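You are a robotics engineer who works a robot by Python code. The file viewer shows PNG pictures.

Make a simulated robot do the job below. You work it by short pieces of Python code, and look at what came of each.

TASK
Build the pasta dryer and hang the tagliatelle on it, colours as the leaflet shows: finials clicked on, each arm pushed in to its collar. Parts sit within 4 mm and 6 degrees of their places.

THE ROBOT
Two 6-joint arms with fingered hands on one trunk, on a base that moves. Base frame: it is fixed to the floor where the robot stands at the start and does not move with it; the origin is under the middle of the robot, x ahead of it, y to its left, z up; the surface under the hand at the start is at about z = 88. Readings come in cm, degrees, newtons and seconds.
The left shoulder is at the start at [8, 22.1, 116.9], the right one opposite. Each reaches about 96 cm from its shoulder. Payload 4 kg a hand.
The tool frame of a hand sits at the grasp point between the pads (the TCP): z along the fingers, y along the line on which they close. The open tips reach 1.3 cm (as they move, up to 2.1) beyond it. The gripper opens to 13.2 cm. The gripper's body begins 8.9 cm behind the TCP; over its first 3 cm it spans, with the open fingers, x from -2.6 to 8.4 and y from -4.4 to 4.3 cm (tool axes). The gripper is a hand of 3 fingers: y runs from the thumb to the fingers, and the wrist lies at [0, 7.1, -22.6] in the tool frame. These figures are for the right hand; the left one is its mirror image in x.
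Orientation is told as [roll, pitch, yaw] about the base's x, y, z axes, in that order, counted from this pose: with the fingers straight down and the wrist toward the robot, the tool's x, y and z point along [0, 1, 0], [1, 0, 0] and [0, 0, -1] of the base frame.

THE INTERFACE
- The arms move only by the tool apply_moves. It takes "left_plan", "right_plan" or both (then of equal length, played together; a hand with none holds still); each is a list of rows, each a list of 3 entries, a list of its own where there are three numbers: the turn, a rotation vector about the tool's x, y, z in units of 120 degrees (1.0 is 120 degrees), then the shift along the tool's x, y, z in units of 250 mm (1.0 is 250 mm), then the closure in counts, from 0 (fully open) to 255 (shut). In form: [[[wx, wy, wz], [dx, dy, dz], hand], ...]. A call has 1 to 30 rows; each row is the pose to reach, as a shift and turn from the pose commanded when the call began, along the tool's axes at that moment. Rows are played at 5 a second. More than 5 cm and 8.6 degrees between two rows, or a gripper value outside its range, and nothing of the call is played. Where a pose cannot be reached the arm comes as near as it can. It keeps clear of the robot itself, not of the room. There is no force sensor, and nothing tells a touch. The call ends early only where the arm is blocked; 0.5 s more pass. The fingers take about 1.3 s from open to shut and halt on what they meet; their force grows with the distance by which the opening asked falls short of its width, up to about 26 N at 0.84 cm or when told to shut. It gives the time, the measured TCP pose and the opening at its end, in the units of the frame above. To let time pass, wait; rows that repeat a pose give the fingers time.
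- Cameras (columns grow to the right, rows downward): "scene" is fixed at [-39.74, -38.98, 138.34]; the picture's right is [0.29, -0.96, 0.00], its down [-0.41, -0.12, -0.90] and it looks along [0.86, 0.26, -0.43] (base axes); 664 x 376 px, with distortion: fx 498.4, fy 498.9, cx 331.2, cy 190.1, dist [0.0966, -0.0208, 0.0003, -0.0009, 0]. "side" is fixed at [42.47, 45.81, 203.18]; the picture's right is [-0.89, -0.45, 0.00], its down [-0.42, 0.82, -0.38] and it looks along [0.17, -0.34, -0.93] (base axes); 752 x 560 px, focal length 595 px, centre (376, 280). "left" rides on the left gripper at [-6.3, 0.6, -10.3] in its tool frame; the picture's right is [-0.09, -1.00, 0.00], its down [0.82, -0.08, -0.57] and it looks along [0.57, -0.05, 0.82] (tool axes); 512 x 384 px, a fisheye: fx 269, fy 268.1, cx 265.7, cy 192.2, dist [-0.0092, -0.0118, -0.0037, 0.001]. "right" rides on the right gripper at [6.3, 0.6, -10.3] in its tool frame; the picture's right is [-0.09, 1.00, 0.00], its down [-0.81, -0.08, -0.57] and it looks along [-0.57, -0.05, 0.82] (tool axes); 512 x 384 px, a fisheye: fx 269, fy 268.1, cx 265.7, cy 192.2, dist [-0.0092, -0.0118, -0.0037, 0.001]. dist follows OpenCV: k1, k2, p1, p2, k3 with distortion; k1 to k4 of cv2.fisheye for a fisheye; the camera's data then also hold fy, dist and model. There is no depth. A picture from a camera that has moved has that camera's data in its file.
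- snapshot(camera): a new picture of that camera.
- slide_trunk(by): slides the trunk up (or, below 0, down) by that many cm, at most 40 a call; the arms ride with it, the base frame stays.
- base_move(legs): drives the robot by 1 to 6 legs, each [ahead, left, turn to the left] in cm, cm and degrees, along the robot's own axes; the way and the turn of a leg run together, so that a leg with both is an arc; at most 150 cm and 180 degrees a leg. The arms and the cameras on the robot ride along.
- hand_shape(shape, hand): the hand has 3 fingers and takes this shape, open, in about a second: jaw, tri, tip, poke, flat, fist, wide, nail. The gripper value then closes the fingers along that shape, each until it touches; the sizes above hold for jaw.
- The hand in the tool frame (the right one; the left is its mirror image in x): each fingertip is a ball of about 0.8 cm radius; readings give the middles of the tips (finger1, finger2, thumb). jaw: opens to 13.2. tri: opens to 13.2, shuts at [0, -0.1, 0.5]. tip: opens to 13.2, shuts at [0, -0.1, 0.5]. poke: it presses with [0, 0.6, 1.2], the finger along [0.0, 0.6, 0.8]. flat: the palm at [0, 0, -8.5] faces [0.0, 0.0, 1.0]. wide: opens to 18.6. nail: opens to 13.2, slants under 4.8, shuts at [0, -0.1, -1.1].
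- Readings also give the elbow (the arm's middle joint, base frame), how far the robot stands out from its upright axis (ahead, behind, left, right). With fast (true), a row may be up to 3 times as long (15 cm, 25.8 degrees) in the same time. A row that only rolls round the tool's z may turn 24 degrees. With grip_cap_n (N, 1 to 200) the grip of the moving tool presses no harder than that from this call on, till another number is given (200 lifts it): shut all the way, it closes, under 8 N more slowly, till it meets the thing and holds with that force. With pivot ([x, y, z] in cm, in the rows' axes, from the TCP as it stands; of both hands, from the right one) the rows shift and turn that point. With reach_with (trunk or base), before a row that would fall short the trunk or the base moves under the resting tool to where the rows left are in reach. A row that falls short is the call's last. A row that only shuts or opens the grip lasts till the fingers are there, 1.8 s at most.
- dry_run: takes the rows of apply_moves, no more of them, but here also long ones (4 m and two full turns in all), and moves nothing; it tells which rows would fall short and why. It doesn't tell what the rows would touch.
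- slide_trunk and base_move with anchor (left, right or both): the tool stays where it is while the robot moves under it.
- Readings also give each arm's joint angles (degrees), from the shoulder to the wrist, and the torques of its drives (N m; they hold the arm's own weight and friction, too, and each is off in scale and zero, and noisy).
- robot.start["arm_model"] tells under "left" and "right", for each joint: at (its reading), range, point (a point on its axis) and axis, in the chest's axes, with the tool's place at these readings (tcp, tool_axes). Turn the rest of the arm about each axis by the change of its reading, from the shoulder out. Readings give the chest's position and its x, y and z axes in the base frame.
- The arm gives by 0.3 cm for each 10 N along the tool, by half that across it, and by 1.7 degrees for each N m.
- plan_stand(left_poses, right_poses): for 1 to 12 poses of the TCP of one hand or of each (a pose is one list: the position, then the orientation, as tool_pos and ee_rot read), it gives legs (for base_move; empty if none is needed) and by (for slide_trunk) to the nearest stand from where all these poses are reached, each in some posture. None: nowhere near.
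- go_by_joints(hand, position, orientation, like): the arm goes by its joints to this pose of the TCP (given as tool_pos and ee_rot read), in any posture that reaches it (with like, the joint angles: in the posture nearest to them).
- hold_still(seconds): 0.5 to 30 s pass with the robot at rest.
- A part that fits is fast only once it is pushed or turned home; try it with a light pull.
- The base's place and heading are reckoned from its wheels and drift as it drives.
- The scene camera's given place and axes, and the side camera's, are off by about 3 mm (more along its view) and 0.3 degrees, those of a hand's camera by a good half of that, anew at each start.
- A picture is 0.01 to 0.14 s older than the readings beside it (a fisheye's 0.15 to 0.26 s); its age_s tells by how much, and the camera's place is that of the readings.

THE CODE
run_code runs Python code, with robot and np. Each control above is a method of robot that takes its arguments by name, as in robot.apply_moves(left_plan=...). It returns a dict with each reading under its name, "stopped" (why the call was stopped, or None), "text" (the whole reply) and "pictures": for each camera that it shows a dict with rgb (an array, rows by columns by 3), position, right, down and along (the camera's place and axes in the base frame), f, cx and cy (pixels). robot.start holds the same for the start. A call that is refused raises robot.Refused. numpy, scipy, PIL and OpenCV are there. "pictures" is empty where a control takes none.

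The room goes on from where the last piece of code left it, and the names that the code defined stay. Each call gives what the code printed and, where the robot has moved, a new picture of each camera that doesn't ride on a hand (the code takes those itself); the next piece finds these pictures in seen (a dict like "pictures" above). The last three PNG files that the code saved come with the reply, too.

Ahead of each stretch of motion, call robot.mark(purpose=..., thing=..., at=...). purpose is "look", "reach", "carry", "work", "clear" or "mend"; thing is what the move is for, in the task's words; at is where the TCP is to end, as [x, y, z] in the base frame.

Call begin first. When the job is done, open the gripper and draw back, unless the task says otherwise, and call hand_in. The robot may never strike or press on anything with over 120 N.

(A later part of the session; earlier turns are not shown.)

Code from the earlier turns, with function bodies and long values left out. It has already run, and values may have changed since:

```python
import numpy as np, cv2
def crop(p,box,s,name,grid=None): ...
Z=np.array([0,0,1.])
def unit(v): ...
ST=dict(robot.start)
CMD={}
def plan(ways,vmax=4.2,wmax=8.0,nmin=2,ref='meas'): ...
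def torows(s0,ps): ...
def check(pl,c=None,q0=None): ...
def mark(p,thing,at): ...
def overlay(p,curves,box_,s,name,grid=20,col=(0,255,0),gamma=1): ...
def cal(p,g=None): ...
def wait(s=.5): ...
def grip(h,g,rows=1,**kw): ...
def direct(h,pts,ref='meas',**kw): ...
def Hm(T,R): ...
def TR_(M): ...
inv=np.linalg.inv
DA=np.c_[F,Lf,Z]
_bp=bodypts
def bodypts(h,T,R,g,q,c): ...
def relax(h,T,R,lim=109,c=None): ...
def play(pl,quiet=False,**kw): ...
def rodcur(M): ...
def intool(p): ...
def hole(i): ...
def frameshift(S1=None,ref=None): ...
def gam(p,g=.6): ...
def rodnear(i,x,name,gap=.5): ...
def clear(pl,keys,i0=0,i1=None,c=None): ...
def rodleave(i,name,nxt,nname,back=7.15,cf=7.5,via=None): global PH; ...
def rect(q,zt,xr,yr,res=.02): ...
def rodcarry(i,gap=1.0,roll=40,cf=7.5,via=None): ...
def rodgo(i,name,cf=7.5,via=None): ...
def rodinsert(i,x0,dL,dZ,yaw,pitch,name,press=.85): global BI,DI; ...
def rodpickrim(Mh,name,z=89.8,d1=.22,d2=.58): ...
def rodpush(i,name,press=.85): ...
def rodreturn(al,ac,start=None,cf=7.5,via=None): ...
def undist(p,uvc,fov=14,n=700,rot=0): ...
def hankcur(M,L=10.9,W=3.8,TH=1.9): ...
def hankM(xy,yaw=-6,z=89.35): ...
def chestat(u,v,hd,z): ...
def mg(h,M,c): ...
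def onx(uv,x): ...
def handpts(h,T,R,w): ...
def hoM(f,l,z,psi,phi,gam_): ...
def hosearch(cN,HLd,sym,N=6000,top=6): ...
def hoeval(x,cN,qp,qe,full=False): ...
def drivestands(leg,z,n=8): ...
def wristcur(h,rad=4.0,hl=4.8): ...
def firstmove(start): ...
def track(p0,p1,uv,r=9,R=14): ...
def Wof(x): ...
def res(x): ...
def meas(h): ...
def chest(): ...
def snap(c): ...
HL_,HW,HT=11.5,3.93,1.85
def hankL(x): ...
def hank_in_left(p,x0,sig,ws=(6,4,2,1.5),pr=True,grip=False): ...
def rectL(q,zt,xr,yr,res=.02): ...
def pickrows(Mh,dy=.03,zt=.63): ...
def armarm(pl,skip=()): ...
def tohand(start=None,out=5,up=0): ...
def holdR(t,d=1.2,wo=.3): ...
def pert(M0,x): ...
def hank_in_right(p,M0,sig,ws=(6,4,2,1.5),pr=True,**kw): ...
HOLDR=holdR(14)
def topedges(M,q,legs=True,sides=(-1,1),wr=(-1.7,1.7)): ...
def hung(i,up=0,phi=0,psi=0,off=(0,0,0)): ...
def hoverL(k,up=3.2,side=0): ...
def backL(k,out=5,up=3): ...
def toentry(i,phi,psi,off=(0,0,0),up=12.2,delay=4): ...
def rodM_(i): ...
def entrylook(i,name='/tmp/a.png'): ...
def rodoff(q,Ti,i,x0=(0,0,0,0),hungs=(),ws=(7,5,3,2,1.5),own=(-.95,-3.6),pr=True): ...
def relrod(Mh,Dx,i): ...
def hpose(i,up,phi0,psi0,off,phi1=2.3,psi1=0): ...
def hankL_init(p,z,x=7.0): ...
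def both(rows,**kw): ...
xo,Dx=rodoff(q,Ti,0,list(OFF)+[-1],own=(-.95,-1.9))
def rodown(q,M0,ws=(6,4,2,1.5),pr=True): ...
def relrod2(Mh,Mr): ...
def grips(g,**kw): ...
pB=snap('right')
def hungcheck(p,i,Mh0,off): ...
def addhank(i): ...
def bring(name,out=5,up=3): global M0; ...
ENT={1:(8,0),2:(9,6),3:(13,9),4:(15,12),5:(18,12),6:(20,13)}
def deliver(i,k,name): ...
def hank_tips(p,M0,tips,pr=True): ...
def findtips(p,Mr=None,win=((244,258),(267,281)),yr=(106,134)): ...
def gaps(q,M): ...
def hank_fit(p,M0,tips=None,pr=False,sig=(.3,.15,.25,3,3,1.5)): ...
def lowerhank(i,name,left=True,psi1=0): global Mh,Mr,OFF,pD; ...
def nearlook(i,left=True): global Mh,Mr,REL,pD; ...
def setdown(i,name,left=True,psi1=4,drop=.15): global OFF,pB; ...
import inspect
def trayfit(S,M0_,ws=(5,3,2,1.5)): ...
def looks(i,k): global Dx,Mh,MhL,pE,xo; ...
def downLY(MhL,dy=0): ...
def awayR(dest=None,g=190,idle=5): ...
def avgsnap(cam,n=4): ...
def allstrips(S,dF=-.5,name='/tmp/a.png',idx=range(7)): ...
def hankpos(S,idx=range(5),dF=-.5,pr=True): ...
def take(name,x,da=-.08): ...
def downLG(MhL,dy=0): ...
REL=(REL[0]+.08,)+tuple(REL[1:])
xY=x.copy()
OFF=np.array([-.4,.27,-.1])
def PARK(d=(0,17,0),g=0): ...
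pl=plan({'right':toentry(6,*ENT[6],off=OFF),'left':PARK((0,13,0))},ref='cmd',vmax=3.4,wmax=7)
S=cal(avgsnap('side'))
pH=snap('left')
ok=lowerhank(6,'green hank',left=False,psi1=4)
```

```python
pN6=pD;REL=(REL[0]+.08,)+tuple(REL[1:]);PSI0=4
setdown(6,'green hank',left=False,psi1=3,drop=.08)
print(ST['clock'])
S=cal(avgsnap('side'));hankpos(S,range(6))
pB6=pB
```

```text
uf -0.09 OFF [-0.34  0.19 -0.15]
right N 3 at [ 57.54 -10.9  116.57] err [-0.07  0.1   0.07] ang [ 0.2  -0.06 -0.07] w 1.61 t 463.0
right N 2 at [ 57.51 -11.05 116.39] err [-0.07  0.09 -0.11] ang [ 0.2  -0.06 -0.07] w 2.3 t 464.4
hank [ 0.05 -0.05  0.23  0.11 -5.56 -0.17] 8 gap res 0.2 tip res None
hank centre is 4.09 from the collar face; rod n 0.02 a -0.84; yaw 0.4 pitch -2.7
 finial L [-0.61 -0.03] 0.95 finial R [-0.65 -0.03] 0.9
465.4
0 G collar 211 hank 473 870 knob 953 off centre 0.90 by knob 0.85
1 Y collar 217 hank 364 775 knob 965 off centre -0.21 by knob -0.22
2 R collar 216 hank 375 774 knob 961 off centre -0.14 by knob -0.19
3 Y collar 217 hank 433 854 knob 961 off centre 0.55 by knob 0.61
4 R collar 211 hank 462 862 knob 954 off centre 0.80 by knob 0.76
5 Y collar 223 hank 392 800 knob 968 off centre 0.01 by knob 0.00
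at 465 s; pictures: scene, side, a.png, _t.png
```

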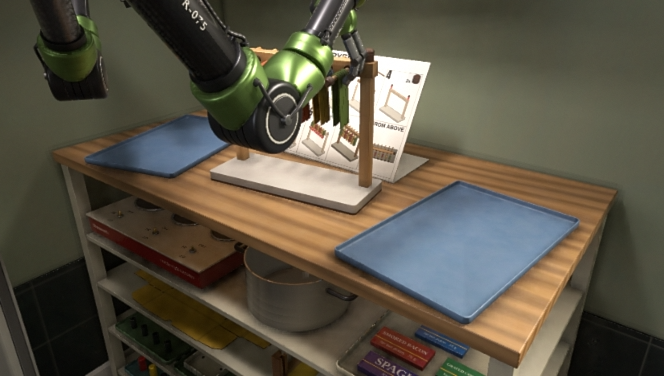

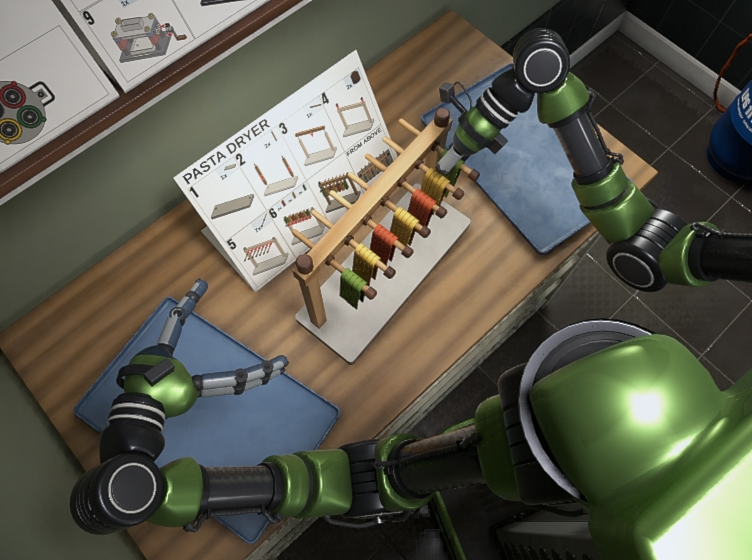

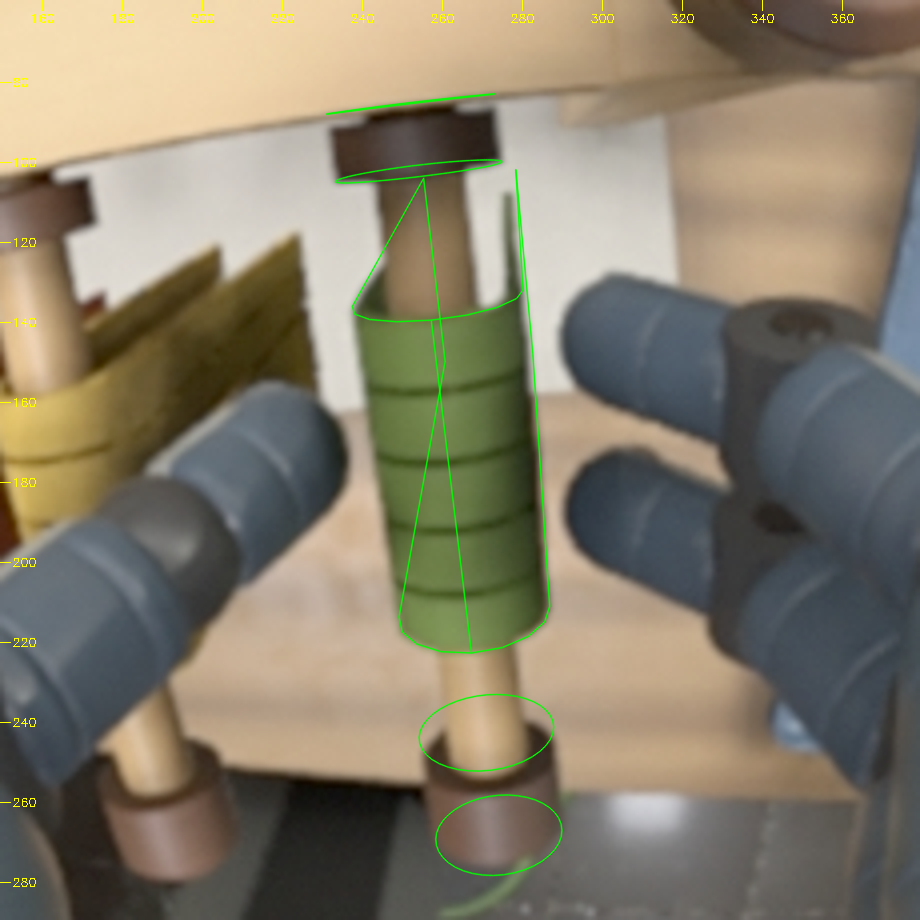

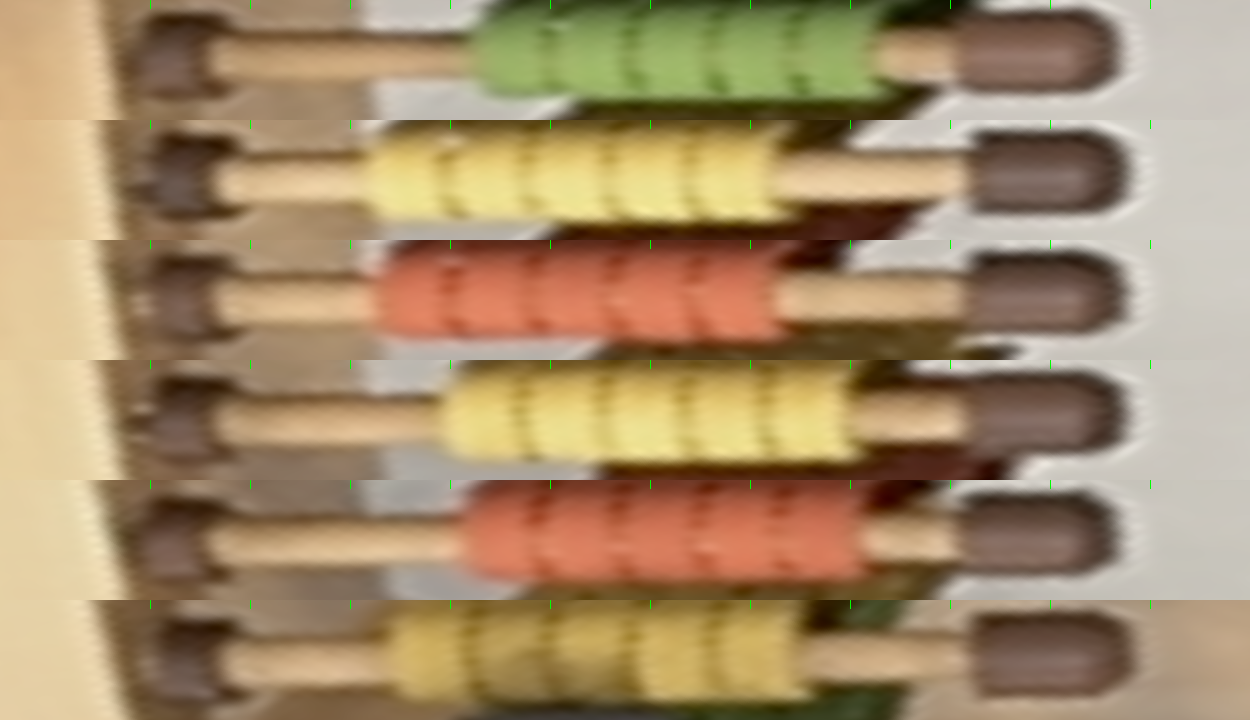

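```python
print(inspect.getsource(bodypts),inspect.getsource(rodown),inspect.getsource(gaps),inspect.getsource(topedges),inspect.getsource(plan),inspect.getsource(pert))
S=cal(avgsnap('side'));hankpos(S,range(6));print(ST['clock'],ST['right_joint angles'])
crop(gam(intool(pB6),.7),(60,40,470,330),3,'/tmp/a.png')
```

```text
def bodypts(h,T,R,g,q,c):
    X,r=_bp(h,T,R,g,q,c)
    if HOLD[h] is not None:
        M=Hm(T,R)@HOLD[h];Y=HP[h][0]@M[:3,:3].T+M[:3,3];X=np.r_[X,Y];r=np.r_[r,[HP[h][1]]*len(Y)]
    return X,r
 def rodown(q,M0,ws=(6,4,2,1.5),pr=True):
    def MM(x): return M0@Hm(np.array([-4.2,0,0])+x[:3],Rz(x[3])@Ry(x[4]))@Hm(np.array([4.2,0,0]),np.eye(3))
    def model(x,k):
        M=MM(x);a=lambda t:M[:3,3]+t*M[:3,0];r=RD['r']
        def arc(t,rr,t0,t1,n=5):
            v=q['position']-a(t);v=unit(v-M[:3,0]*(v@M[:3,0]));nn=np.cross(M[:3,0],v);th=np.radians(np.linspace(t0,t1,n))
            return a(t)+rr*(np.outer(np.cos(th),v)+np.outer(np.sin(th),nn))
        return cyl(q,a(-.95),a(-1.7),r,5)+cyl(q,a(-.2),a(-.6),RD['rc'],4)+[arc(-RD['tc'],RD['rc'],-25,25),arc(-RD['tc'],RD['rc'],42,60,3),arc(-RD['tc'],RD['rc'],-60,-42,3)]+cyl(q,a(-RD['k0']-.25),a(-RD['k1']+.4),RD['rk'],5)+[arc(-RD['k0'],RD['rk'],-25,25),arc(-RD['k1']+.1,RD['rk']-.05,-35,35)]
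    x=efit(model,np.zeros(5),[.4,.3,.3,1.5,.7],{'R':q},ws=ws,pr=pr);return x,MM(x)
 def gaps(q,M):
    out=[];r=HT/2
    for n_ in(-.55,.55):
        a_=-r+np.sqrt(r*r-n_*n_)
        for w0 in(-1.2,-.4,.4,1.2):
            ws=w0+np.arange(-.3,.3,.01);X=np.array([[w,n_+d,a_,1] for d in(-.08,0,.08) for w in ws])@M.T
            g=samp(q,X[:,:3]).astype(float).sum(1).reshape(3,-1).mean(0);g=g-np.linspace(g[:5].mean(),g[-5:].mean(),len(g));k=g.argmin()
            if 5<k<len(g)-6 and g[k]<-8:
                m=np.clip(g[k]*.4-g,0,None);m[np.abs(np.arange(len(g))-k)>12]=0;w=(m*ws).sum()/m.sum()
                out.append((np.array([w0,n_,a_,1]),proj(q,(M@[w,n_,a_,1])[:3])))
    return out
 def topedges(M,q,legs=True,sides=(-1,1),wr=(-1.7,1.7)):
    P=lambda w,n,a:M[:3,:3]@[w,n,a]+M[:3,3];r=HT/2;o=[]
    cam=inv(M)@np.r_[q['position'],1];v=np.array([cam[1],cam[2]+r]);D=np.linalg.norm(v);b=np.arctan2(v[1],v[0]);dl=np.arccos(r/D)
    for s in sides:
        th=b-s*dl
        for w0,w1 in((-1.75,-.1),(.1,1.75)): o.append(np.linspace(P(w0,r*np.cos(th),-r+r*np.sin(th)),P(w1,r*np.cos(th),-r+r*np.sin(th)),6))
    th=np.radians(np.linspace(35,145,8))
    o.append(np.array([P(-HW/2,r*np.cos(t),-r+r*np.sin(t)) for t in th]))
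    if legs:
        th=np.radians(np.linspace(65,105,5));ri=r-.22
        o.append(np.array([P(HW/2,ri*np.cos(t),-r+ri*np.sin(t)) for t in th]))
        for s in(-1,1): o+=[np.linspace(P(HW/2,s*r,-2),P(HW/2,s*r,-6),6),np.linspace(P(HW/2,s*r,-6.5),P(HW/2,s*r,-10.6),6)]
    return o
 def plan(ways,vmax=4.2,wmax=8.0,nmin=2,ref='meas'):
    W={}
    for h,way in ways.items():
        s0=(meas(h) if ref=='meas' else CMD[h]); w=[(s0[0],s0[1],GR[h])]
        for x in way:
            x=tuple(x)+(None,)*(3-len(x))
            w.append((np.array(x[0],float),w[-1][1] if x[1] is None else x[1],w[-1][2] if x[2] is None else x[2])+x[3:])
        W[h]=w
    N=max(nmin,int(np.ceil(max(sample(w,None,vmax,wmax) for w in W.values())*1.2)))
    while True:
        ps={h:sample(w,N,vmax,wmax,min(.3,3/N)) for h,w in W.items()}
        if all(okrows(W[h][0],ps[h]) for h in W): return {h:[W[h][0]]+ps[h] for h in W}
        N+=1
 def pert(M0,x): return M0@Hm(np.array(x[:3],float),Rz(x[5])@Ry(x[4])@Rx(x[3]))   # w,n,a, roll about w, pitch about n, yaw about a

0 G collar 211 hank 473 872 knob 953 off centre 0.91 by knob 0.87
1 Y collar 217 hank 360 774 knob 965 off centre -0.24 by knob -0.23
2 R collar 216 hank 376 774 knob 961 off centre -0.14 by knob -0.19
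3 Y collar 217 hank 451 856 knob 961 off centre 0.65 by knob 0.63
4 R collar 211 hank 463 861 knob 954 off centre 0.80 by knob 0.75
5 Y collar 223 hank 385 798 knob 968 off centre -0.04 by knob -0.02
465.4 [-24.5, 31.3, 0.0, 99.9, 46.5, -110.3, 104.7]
at 465 s; pictures: _t.png, a.png
```

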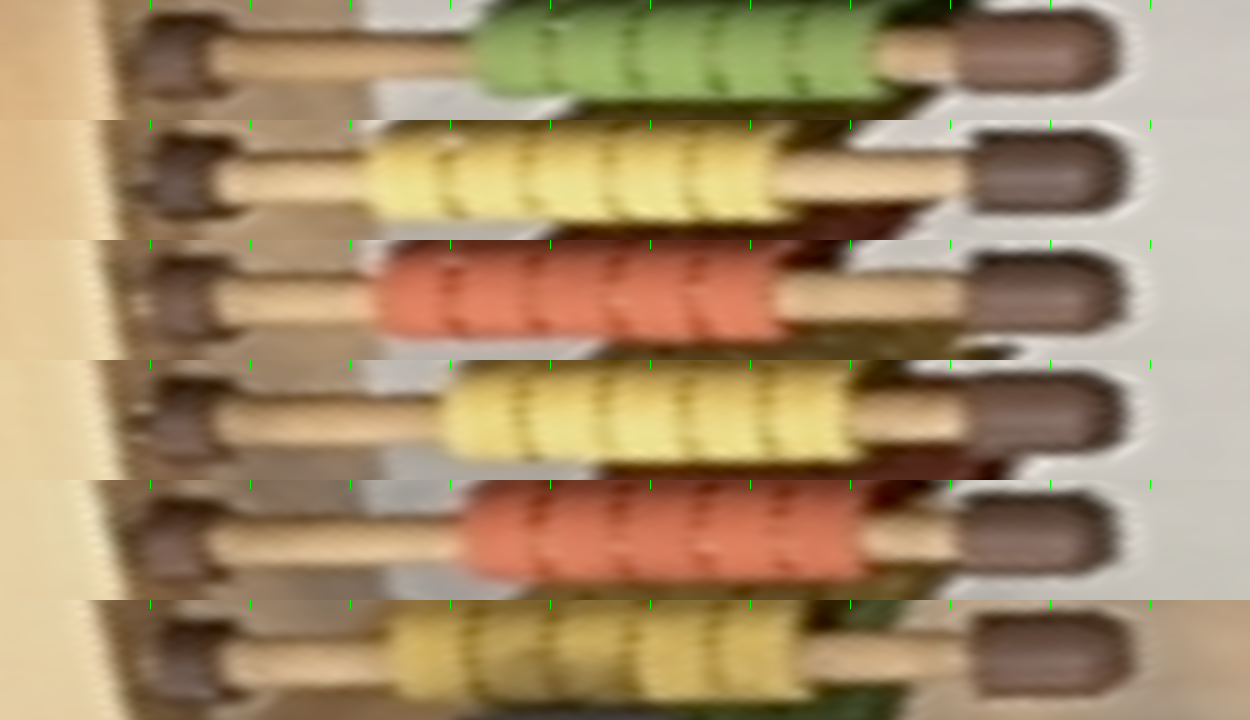

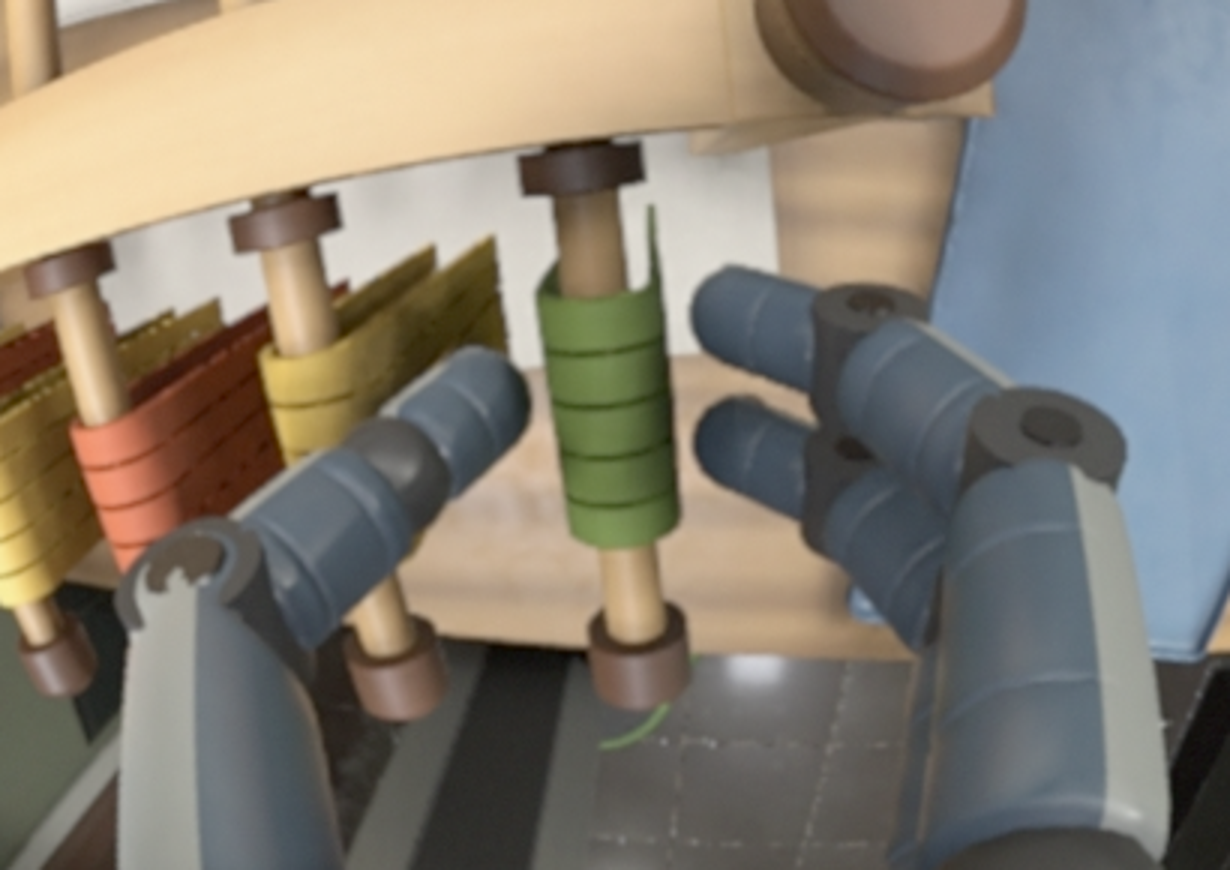

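```python
c=chest();qn=np.array(ST['right_joint angles'],float)
def clr(i,T,R,g,off,bare=False):
    X,r=_bp('right',T,R,g,qn,c);o=[]
    for j in(i-1,i+1):
        M=hung(j if 0<=j<=6 else i,-.16,3,0,off)
        if not 0<=j<=6: M=Hm((hole(i)-hole(2*i-j)),np.eye(3))@M
        Y=(X-M[:3,3])@M[:3,:3]
        if bare and j>i: d=np.hypot(Y[:,1],Y[:,2]+.72)-.49
        else: d=np.hypot(Y[:,1],np.maximum(Y[:,2]+.93,0))-.93
        d=np.where(np.abs(Y[:,0])<3.5,d-r,9);o.append((round(d.min(),2),int(d.argmin())))
    return o
off=np.array([-.3,.28,-.15])
T,R=TR_(hung(5,.02,2.3,3,off)@inv(HOLDR));print('as at arm 5 (pushed 0.28):',clr(5,T+.14*R[:,1],R,208,off,True))
for h in(.4,.55,.7,.85):
    for ps in(0,2,4):
        T,R=TR_(hung(4,-.16+h,3,ps,off)@inv(HOLDR));print(h,ps,[clr(4,T,R,g,off) for g in(208,203)])
```

```text
as at arm 5 (pushed 0.28): [(np.float64(0.77), 5), (np.float64(0.08), 4)]
0.4 0 [[(np.float64(0.68), 5), (np.float64(0.19), 4)], [(np.float64(0.61), 5), (np.float64(0.12), 4)]]
0.4 2 [[(np.float64(0.8), 5), (np.float64(0.08), 4)], [(np.float64(0.7), 2), (np.float64(0.0), 4)]]
0.4 4 [[(np.float64(0.83), 2), (np.float64(-0.03), 4)], [(np.float64(0.7), 2), (np.float64(-0.11), 4)]]
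0.55 0 [[(np.float64(0.8), 5), (np.float64(0.31), 4)], [(np.float64(0.71), 2), (np.float64(0.24), 4)]]
0.55 2 [[(np.float64(0.85), 2), (np.float64(0.19), 4)], [(np.float64(0.72), 2), (np.float64(0.12), 4)]]
0.55 4 [[(np.float64(0.85), 2), (np.float64(0.08), 4)], [(np.float64(0.73), 2), (np.float64(-0.0), 4)]]
0.7 0 [[(np.float64(0.86), 2), (np.float64(0.43), 4)], [(np.float64(0.73), 2), (np.float64(0.36), 4)]]
0.7 2 [[(np.float64(0.87), 2), (np.float64(0.31), 4)], [(np.float64(0.75), 2), (np.float64(0.24), 4)]]
0.7 4 [[(np.float64(0.89), 2), (np.float64(0.19), 4)], [(np.float64(0.77), 2), (np.float64(0.11), 4)]]
0.85 0 [[(np.float64(0.89), 2), (np.float64(0.55), 4)], [(np.float64(0.76), 2), (np.float64(0.49), 4)]]
0.85 2 [[(np.float64(0.91), 2), (np.float64(0.43), 4)], [(np.float64(0.78), 2), (np.float64(0.36), 4)]]
0.85 4 [[(np.float64(0.93), 2), (np.float64(0.31), 4)], [(np.float64(0.81), 2), (np.float64(0.23), 4)]]
at 465 s; pictures: none, as the robot has not moved
```

```python
HR=holdR(11.5);print(inv(HR).round(2))
HH,PSI=.68,-1.0
def PH(i,d,up,off): return TR_(hung(i,-.2+HH+up,3,PSI,np.array(off)+[-d,0,-d*.05])@inv(HR))
T,R=PH(4,0,0,off);print([clr(4,T,R,g,off+[0,0,-.04]) for g in(208,205)])
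M=inv(hung(4,-.2,3,0,off))@Hm(T,R);print('tips in the hank frame',[(M@np.r_[t,1])[:3].round(2) for t in([1.2,1.7,.5],[-1.2,1.7,.5],[0,-1.7,.4])])
def tohover(i,d,off,lift,g=205):
    T,R=CMD['right'];B=PH(i,d,2.5,off);up=unit(-R[:,2]*.6+Z)
    A=(T+1.5*up,R);A2=(T+lift*up,relax('right',T+lift*up,R,109));B1=(B[0]+.9*Z+(A2[0]-B[0])*[.2,.2,0],B[1])
    return [A+(None,2.2),A2+(None,1.4),B1+(g,),B+(g,1.6)]
O4=np.array([-.27,.29,-.15])
pl=plan({'right':tohover(4,.88,O4,3.9)},ref='cmd',vmax=3,wmax=6);check(pl)
for k,(T,R,g) in enumerate(pl['right']): print(k,(DA.T@(T-hole(4))).round(2),g,clear({'right':[(T,R,g)]},['hank4','hank5','hank6','hank3','finR'],0))
```

```text
[[ 0.98  0.    0.2   0.21]
 [-0.   -1.   -0.   -0.  ]
 [ 0.2  -0.   -0.98 -0.76]
 [ 0.    0.    0.    1.  ]]
[[(np.float64(0.85), 2), (np.float64(0.53), 4)], [(np.float64(0.78), 2), (np.float64(0.49), 4)]]
tips in the hank frame [array([ 1.49, -1.7 , -0.3 ]), array([-0.86, -1.71, -0.78]), array([ 0.29,  1.7 , -0.5 ])]
right N 8 margin 3 maxdq 5 min|q6| 110 qend [ -36.   35.    0.  100.   40. -111.  114.] {'postR': (2.5, 1, 0), 'beam': (2.2, 0, 0), 'finR': (2.5, 2, 0), 'rod2': (4.8, 8, 5), 'rod3': (0.9, 8, 2), 'rod4': (0.5, 8, 1), 'rod5': (-0.2, 0, 5), 'rod6': (0.2, 1, 1), 'hank2': (4.9, 8, 5), 'hank3': (1.1, 8, 2), 'hank4': (0.7, 8, 1), 'hank5': (-0.1, 0, 5), 'hank6': (0.2, 0, 1)}
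 arm-arm 28.9 8
0 [-4.38 -9.11 -0.38] 208 (-0.1, 'hank5', 0, 5)
1 [-4.42 -9.12 -0.03] 208.0 (0.2, 'hank5', 0, 5)
2 [-4.52 -9.12  0.97] 208.0 (0.2, 'hank6', 0, 1)
3 [-4.75 -9.15  3.11] 208.0 (1.0, 'hank6', 0, 1)
4 [-4.85 -8.21  3.49] 207.25877300523092 (1.2, 'hank6', 0, 1)
5 [-5.05 -4.49  3.48] 206.05695323595364 (1.5, 'hank5', 0, 1)
6 [-5.22 -1.32  3.44] 205.0 (1.3, 'hank5', 0, 1)
7 [-5.29 -0.07  2.87] 205.0 (1.2, 'hank4', 0, 1)
8 [-5.31  0.34  2.55] 205.0 (0.7, 'hank4', 0, 1)
at 465 s; pictures: none, as the robot has not moved
```

```python
HR=holdR(13);HH,PSI=.70,-.5
T,R=PH(4,0,0,off);print([clr(4,T,R,g,off+[0,0,-.04]) for g in(208,205)])
pl=plan({'right':tohover(4,.88,O4,3.9)},ref='cmd',vmax=2.6,wmax=6);check(pl)
r=robot.dry_run(right_plan=torows(pl['right'][0],pl['right'][1:]));print(r['text'][:400])
def hoverlook(i,d,O):
    global pK,MrK
    pK=p=snap('right');q=intool(p);Ti=inv(Hm(*CMD['right']))
    xr,MrK=rodown(q,Ti@Hm(DA@(O+[0,0,-.06]),np.eye(3))@rodM_(i))
    M0_=MrK@Hm(np.array([-4.22-d,0,.70]),np.eye(3))
    overlay(gam(q,.7),hankcur(M0_,11.3,HW,HT)+rodcur(MrK),(150,40,380,270),4,'/tmp/a.png');return xr
if 'fall short' not in r['text'] or 'No row' in r['text'] or 'no row' in r['text']:
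    mark('mend','red hank',pl['right'][-1][0]);play(pl);wait()
    xr=hoverlook(4,.88,O4);frameshift()
    S=cal(avgsnap('side'));hankpos(S,(0,1,2,3,6))
```

```text
[[(np.float64(0.86), 2), (np.float64(0.48), 4)], [(np.float64(0.78), 2), (np.float64(0.44), 4)]]
right N 9 margin 4 maxdq 4 min|q6| 110 qend [ -36.   34.    0.  101.   41. -110.  113.] {'postR': (2.5, 1, 0), 'beam': (2.2, 0, 0), 'finR': (2.6, 2, 0), 'rod2': (4.8, 9, 5), 'rod3': (0.9, 9, 2), 'rod4': (0.4, 9, 1), 'rod5': (-0.2, 0, 5), 'rod6': (0.2, 1, 1), 'hank2': (5.0, 9, 5), 'hank3': (1.2, 9, 2), 'hank4': (0.7, 9, 1), 'hank5': (-0.1, 0, 5), 'hank6': (0.2, 0, 1)}
 arm-arm 29.1 9
every row is in reach
right fingertips at the last pose, as now bent (base frame): [[59.9, -2.8, 119.2], [57.6, -2.3, 118.7], [59.5, 1.5, 119.0]]
right N 9 at [ 58.52  -1.68 119.51] err [-0.07  0.03  0.06] ang [ 0.2  -0.04  0.17] w 2.33 t 467.8
fit [-0.083, -0.013, 0.191, 0.036, 0.286]
 sd [0.011, 0.007, 0.045, 0.104, 0.592]
   R [-0.1, 0.2, -0.2, 0.1, -0.7, 0.3, 0.3, -0.3, 0.3, -0.2, -0.1]
 finial L [-0.61 -0.03] 0.95 finial R [-0.66  0.02] 0.84
0 G collar 211 hank 472 871 knob 954 off centre 0.89 by knob 0.85
1 Y collar 217 hank 360 776 knob 965 off centre -0.23 by knob -0.21
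2 R collar 216 hank 373 775 knob 961 off centre -0.14 by knob -0.18
3 Y collar 217 hank 450 857 knob 961 off centre 0.65 by knob 0.64
6 G collar 178 hank 442 883 knob 998 off centre 0.74 by knob 0.53
at 468 s; pictures: scene, side, a.png, _t.png
```

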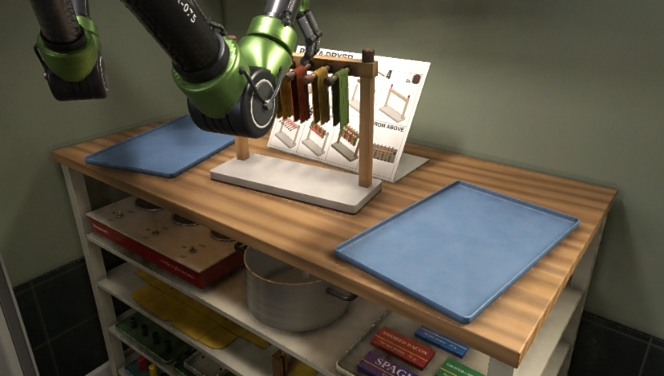

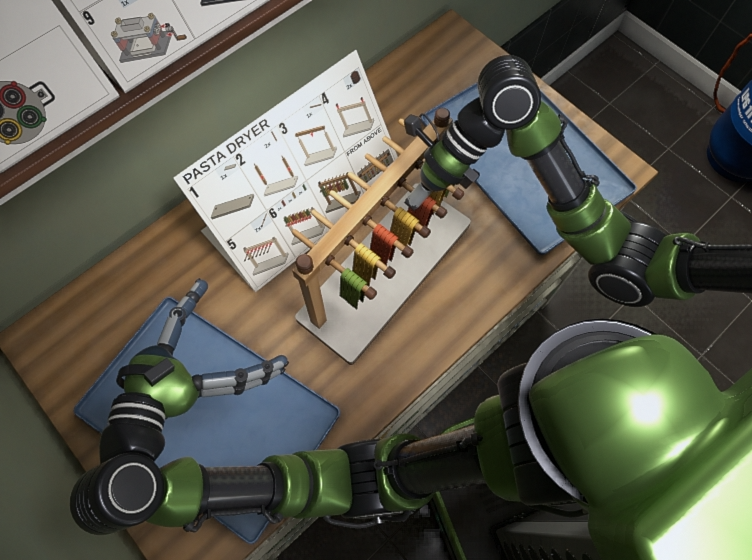

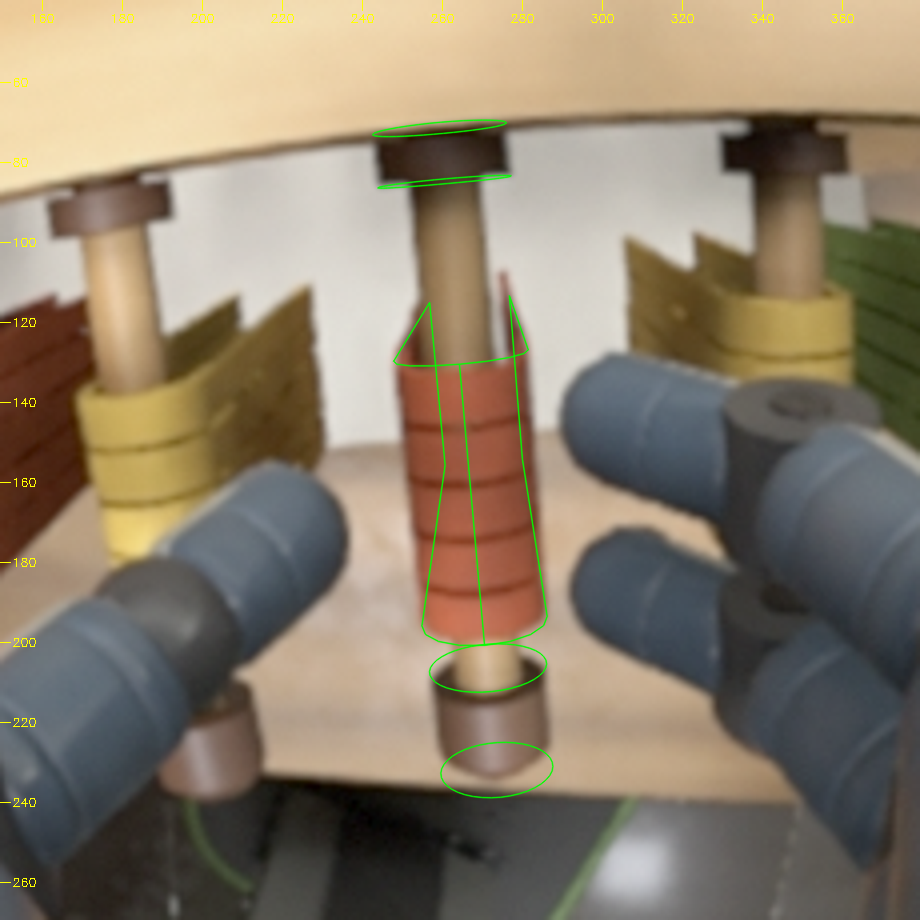

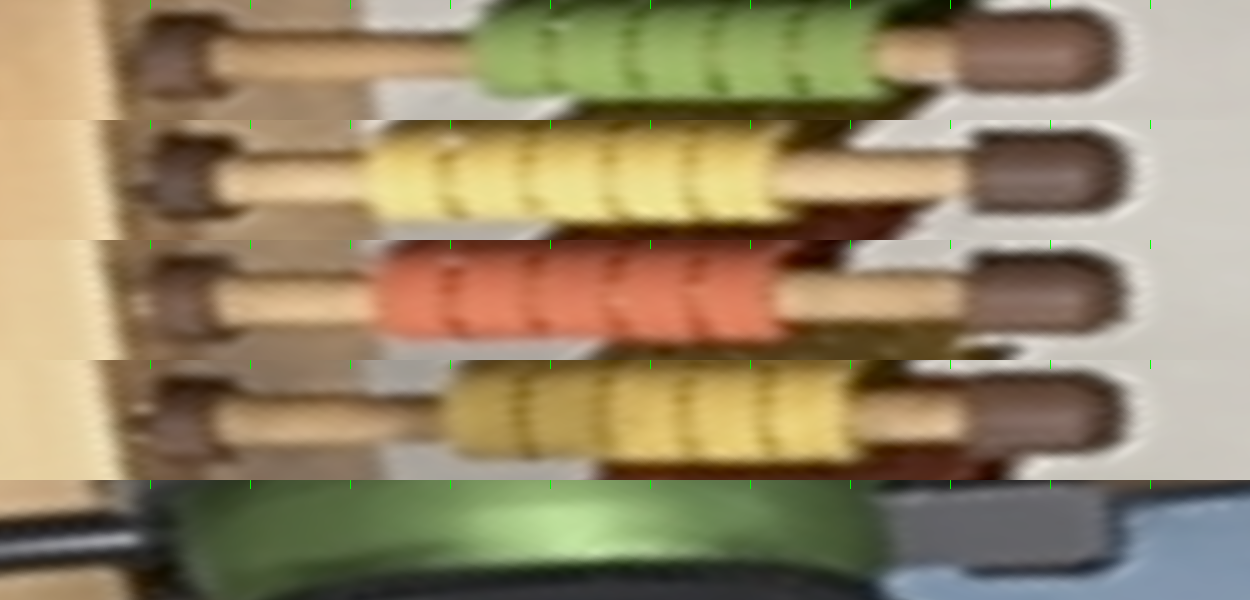

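```python
O4=np.array([-.35,.28,-.09]);d4=.83
def pinchlook(i,d,O,name='/tmp/a.png'):
    global pK,MrK,MhK
    pK=p=snap('right');q=intool(p);Ti=inv(Hm(*CMD['right']))
    xr,MrK=rodown(q,Ti@Hm(DA@(O+[0,0,-.06]),np.eye(3))@rodM_(i))
    x,MhK=hank_fit(p,MrK@Hm(np.array([-4.22-d,0,.70]),np.eye(3)),None,sig=(.2,.1,.2,.3,.3,.4));r=relrod2(MhK,MrK)
    print('tips in the hank frame',[(inv(MhK)@np.r_[t,1])[:3].round(2).tolist() for t in ST['right_fingertips']])
    overlay(gam(q,.7),hankcur(MhK,11.3,HW,HT)+rodcur(MrK),(150,55,380,285),4,name);return r
mark('mend','red hank',PH(4,d4,0,O4)[0])
direct('right',[PH(4,d4,u,O4) for u in(2.0,1.2,.5,.12,0)],ref='cmd')
r=pinchlook(4,d4,O4);frameshift()
```

```text
right N 5 at [ 58.63  -1.8  116.96] err [-0.06 -0.03 -0.05] ang [ 0.2  -0.04  0.17] w 2.33 t 469.6
fit [-0.042, -0.078, -0.09, -0.081, -2.15]
 sd [0.009, 0.006, 0.054, 0.09, 0.628]
   R [-0.2, 0.1, 0.1, -0.1, -0.1, -0.1, 0.0, 0.1, -0.0, -1.2, 0.3]
hank [-0.18  0.   -0.06 -0.02 -0.35 -0.03] 8 gap res 0.2 tip res None
hank centre is 5.22 from the collar face; rod n -0.00 a -0.64; yaw 0.0 pitch -0.3
tips in the hank frame [[1.77, -2.01, -0.36], [-0.65, -1.98, -0.76], [0.5, 2.23, -0.56]]
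 finial L [-0.61 -0.03] 0.95 finial R [-0.66  0.01] 0.85
at 470 s; pictures: scene, side, a.png
```

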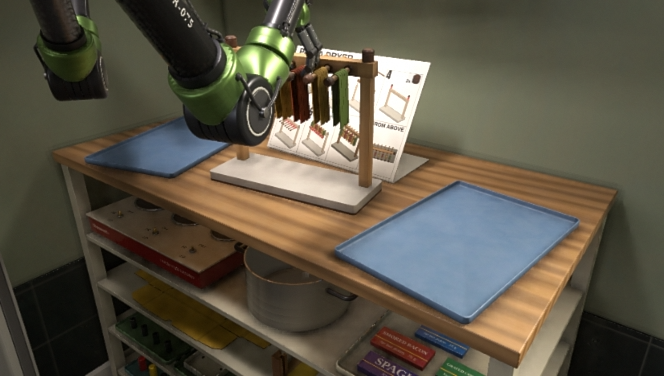

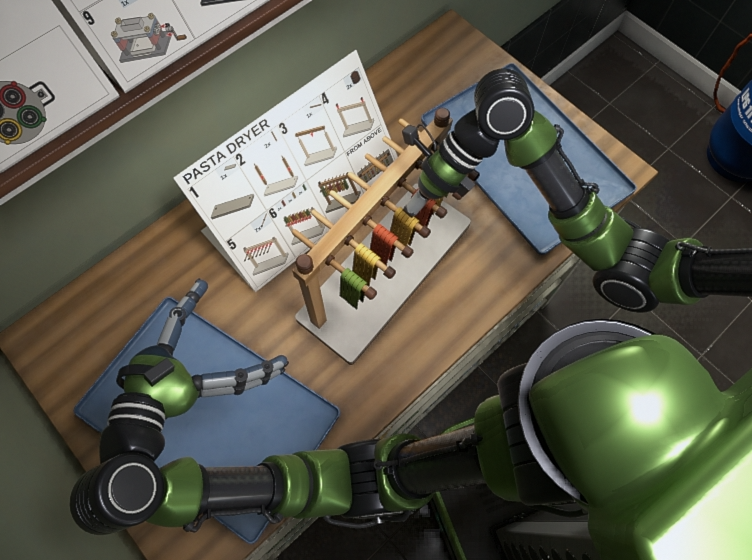

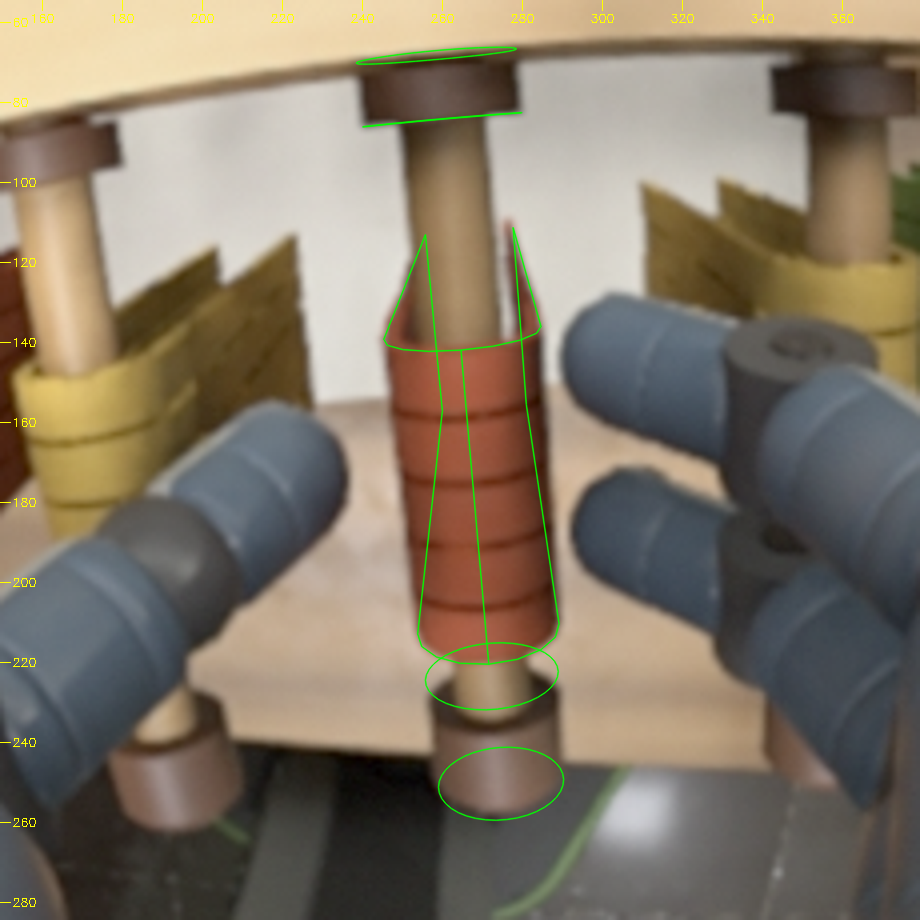

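```python
O4=O4+[0,-.1,-.04]
mark('mend','red hank',PH(4,d4-.88,0,O4)[0])
both({'right':[PH(4,d4,0,O4)+(212,)]})
grip('right',255,grip_cap_n=3)
print(ST['right_width'])
direct('right',[PH(4,d4-s,u,O4) for s,u in((0,.15),(.15,.27),(.5,.3),(.8,.25),(.88,.15))],ref='cmd')
r=pinchlook(4,d4+.15-.88,O4);frameshift()
S=cal(avgsnap('side'));hankpos(S,(0,1,2,3))
```

```text
right N 1 at [ 58.62  -1.82 116.97] err [-0.05  0.05 -0.  ] ang [ 0.2  -0.04  0.17] w 2.16 t 470.1
right w 1.71 [[1.28, 1.55, 0.47], [-1.23, 1.66, 0.46], [-0.04, -1.69, 0.41]] [ 58.76  -1.74 116.99]
1.71
right N 5 at [ 59.44  -2.1  117.11] err [-0.08 -0.05 -0.06] ang [ 0.2  -0.04  0.17] w 1.68 t 472.6
fit [0.051, 0.112, -0.151, -0.173, -1.888]
 sd [0.014, 0.008, 0.065, 0.124, 0.66]
   R [0.1, 0.2, -0.1, -0.1, -0.6, 0.2, 0.1, 0.1, -0.3, -1.2, 0.1]
hank [-0.19 -0.03  0.24 -0.04 -0.06 -0.81] 8 gap res 0.2 tip res None
hank centre is 4.51 from the collar face; rod n 0.03 a -0.94; yaw 0.8 pitch -0.1
tips in the hank frame [[1.89, -1.59, -0.29], [-0.57, -1.75, -0.8], [0.53, 1.62, -0.53]]
 finial L [-0.58 -0.04] 0.97 finial R [-0.63  0.  ] 0.84
0 G collar 208 hank 480 878 knob 952 off centre 0.99 by knob 0.94
1 Y collar 217 hank 362 774 knob 963 off centre -0.22 by knob -0.21
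2 R collar 214 hank 373 775 knob 960 off centre -0.13 by knob -0.17
3 Y collar 216 hank 449 860 knob 961 off centre 0.66 by knob 0.67
at 473 s; pictures: scene, side, a.png, _t.png
```

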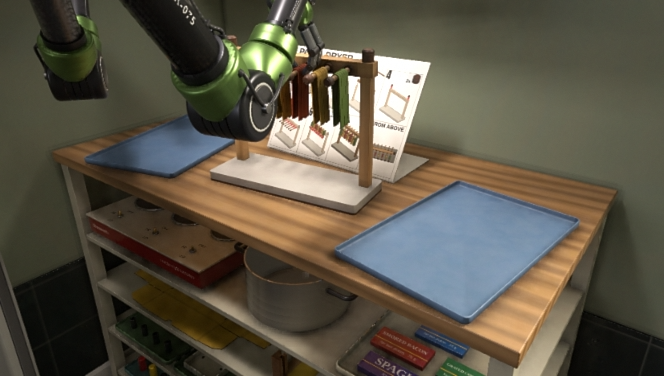

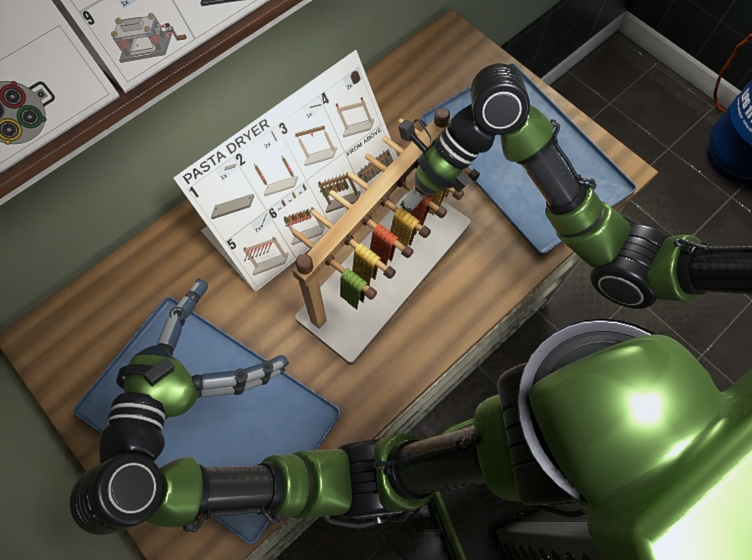

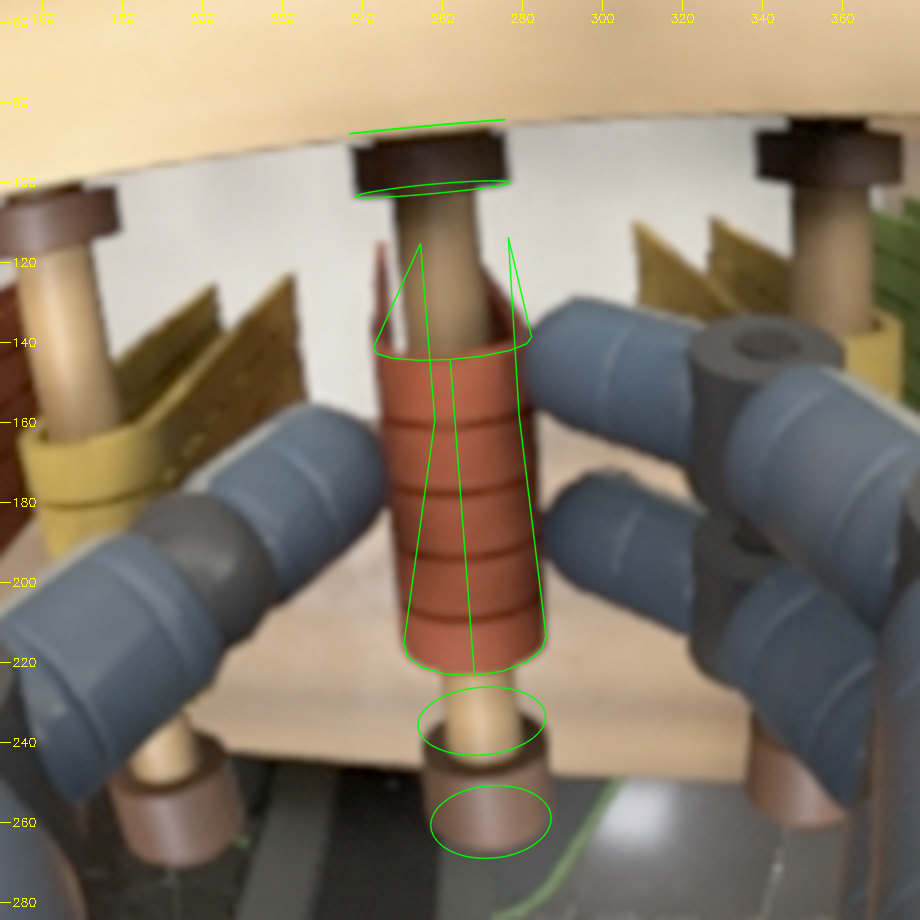

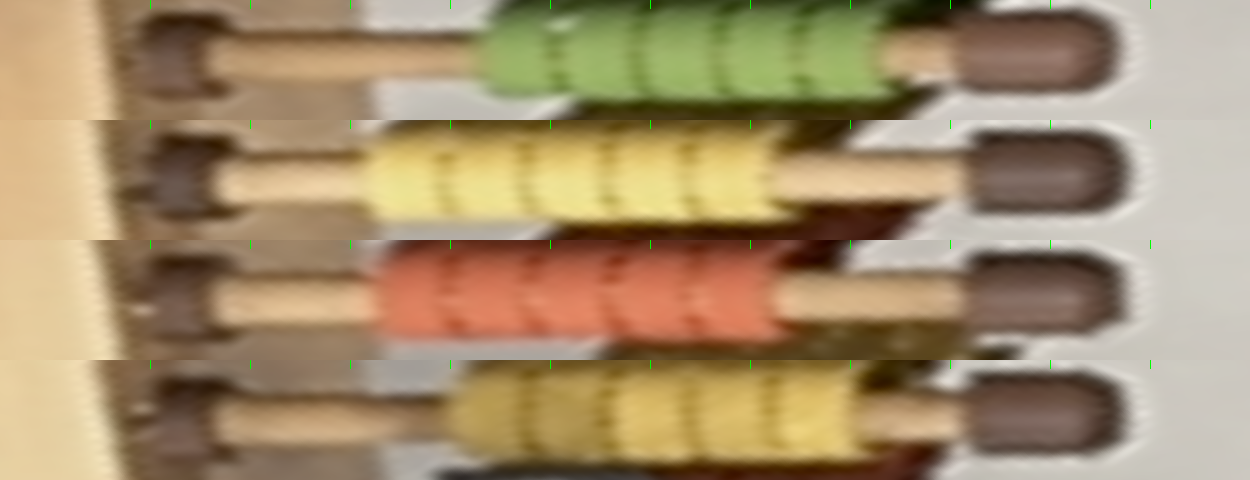

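```python
def PH(i,d,up,off,psi=None): return TR_(hung(i,-.2+HH+up,3,PSI if psi is None else psi,np.array(off)+[-d,0,-d*.05])@inv(HR))
O4b=O4+[0,.05,0]
mark('mend','red hank',PH(4,d4-1.1,-.03,O4b,-4.5)[0])
direct('right',[PH(4,d4-1.0,.13,O4b,-2.5),PH(4,d4-1.1,.05,O4b,-4.5),PH(4,d4-1.1,-.03,O4b,-4.5)],ref='cmd')
r=pinchlook(4,.05,O4b,'/tmp/b.png')
```

```text
right N 3 at [ 59.66  -1.99 117.13] err [-0.1   0.02  0.13] ang [-0.04 -0.2   0.09] w 1.68 t 473.3
fit [0.083, -0.012, -0.105, -0.192, -0.469]
 sd [0.013, 0.007, 0.045, 0.107, 0.57]
   R [-0.0, 0.1, 0.1, -0.2, -0.7, 0.1, 0.3, -0.1, -0.2, 0.0, -0.3]
hank [-0.1   0.06 -0.08 -0.04 -0.13 -0.4 ] 8 gap res 0.2 tip res None
hank centre is 4.37 from the collar face; rod n -0.06 a -0.62; yaw 0.4 pitch -0.1
tips in the hank frame [[1.91, -1.55, -0.06], [-0.54, -1.73, -0.62], [0.56, 1.65, -0.56]]
at 473 s; pictures: scene, side, b.png
```

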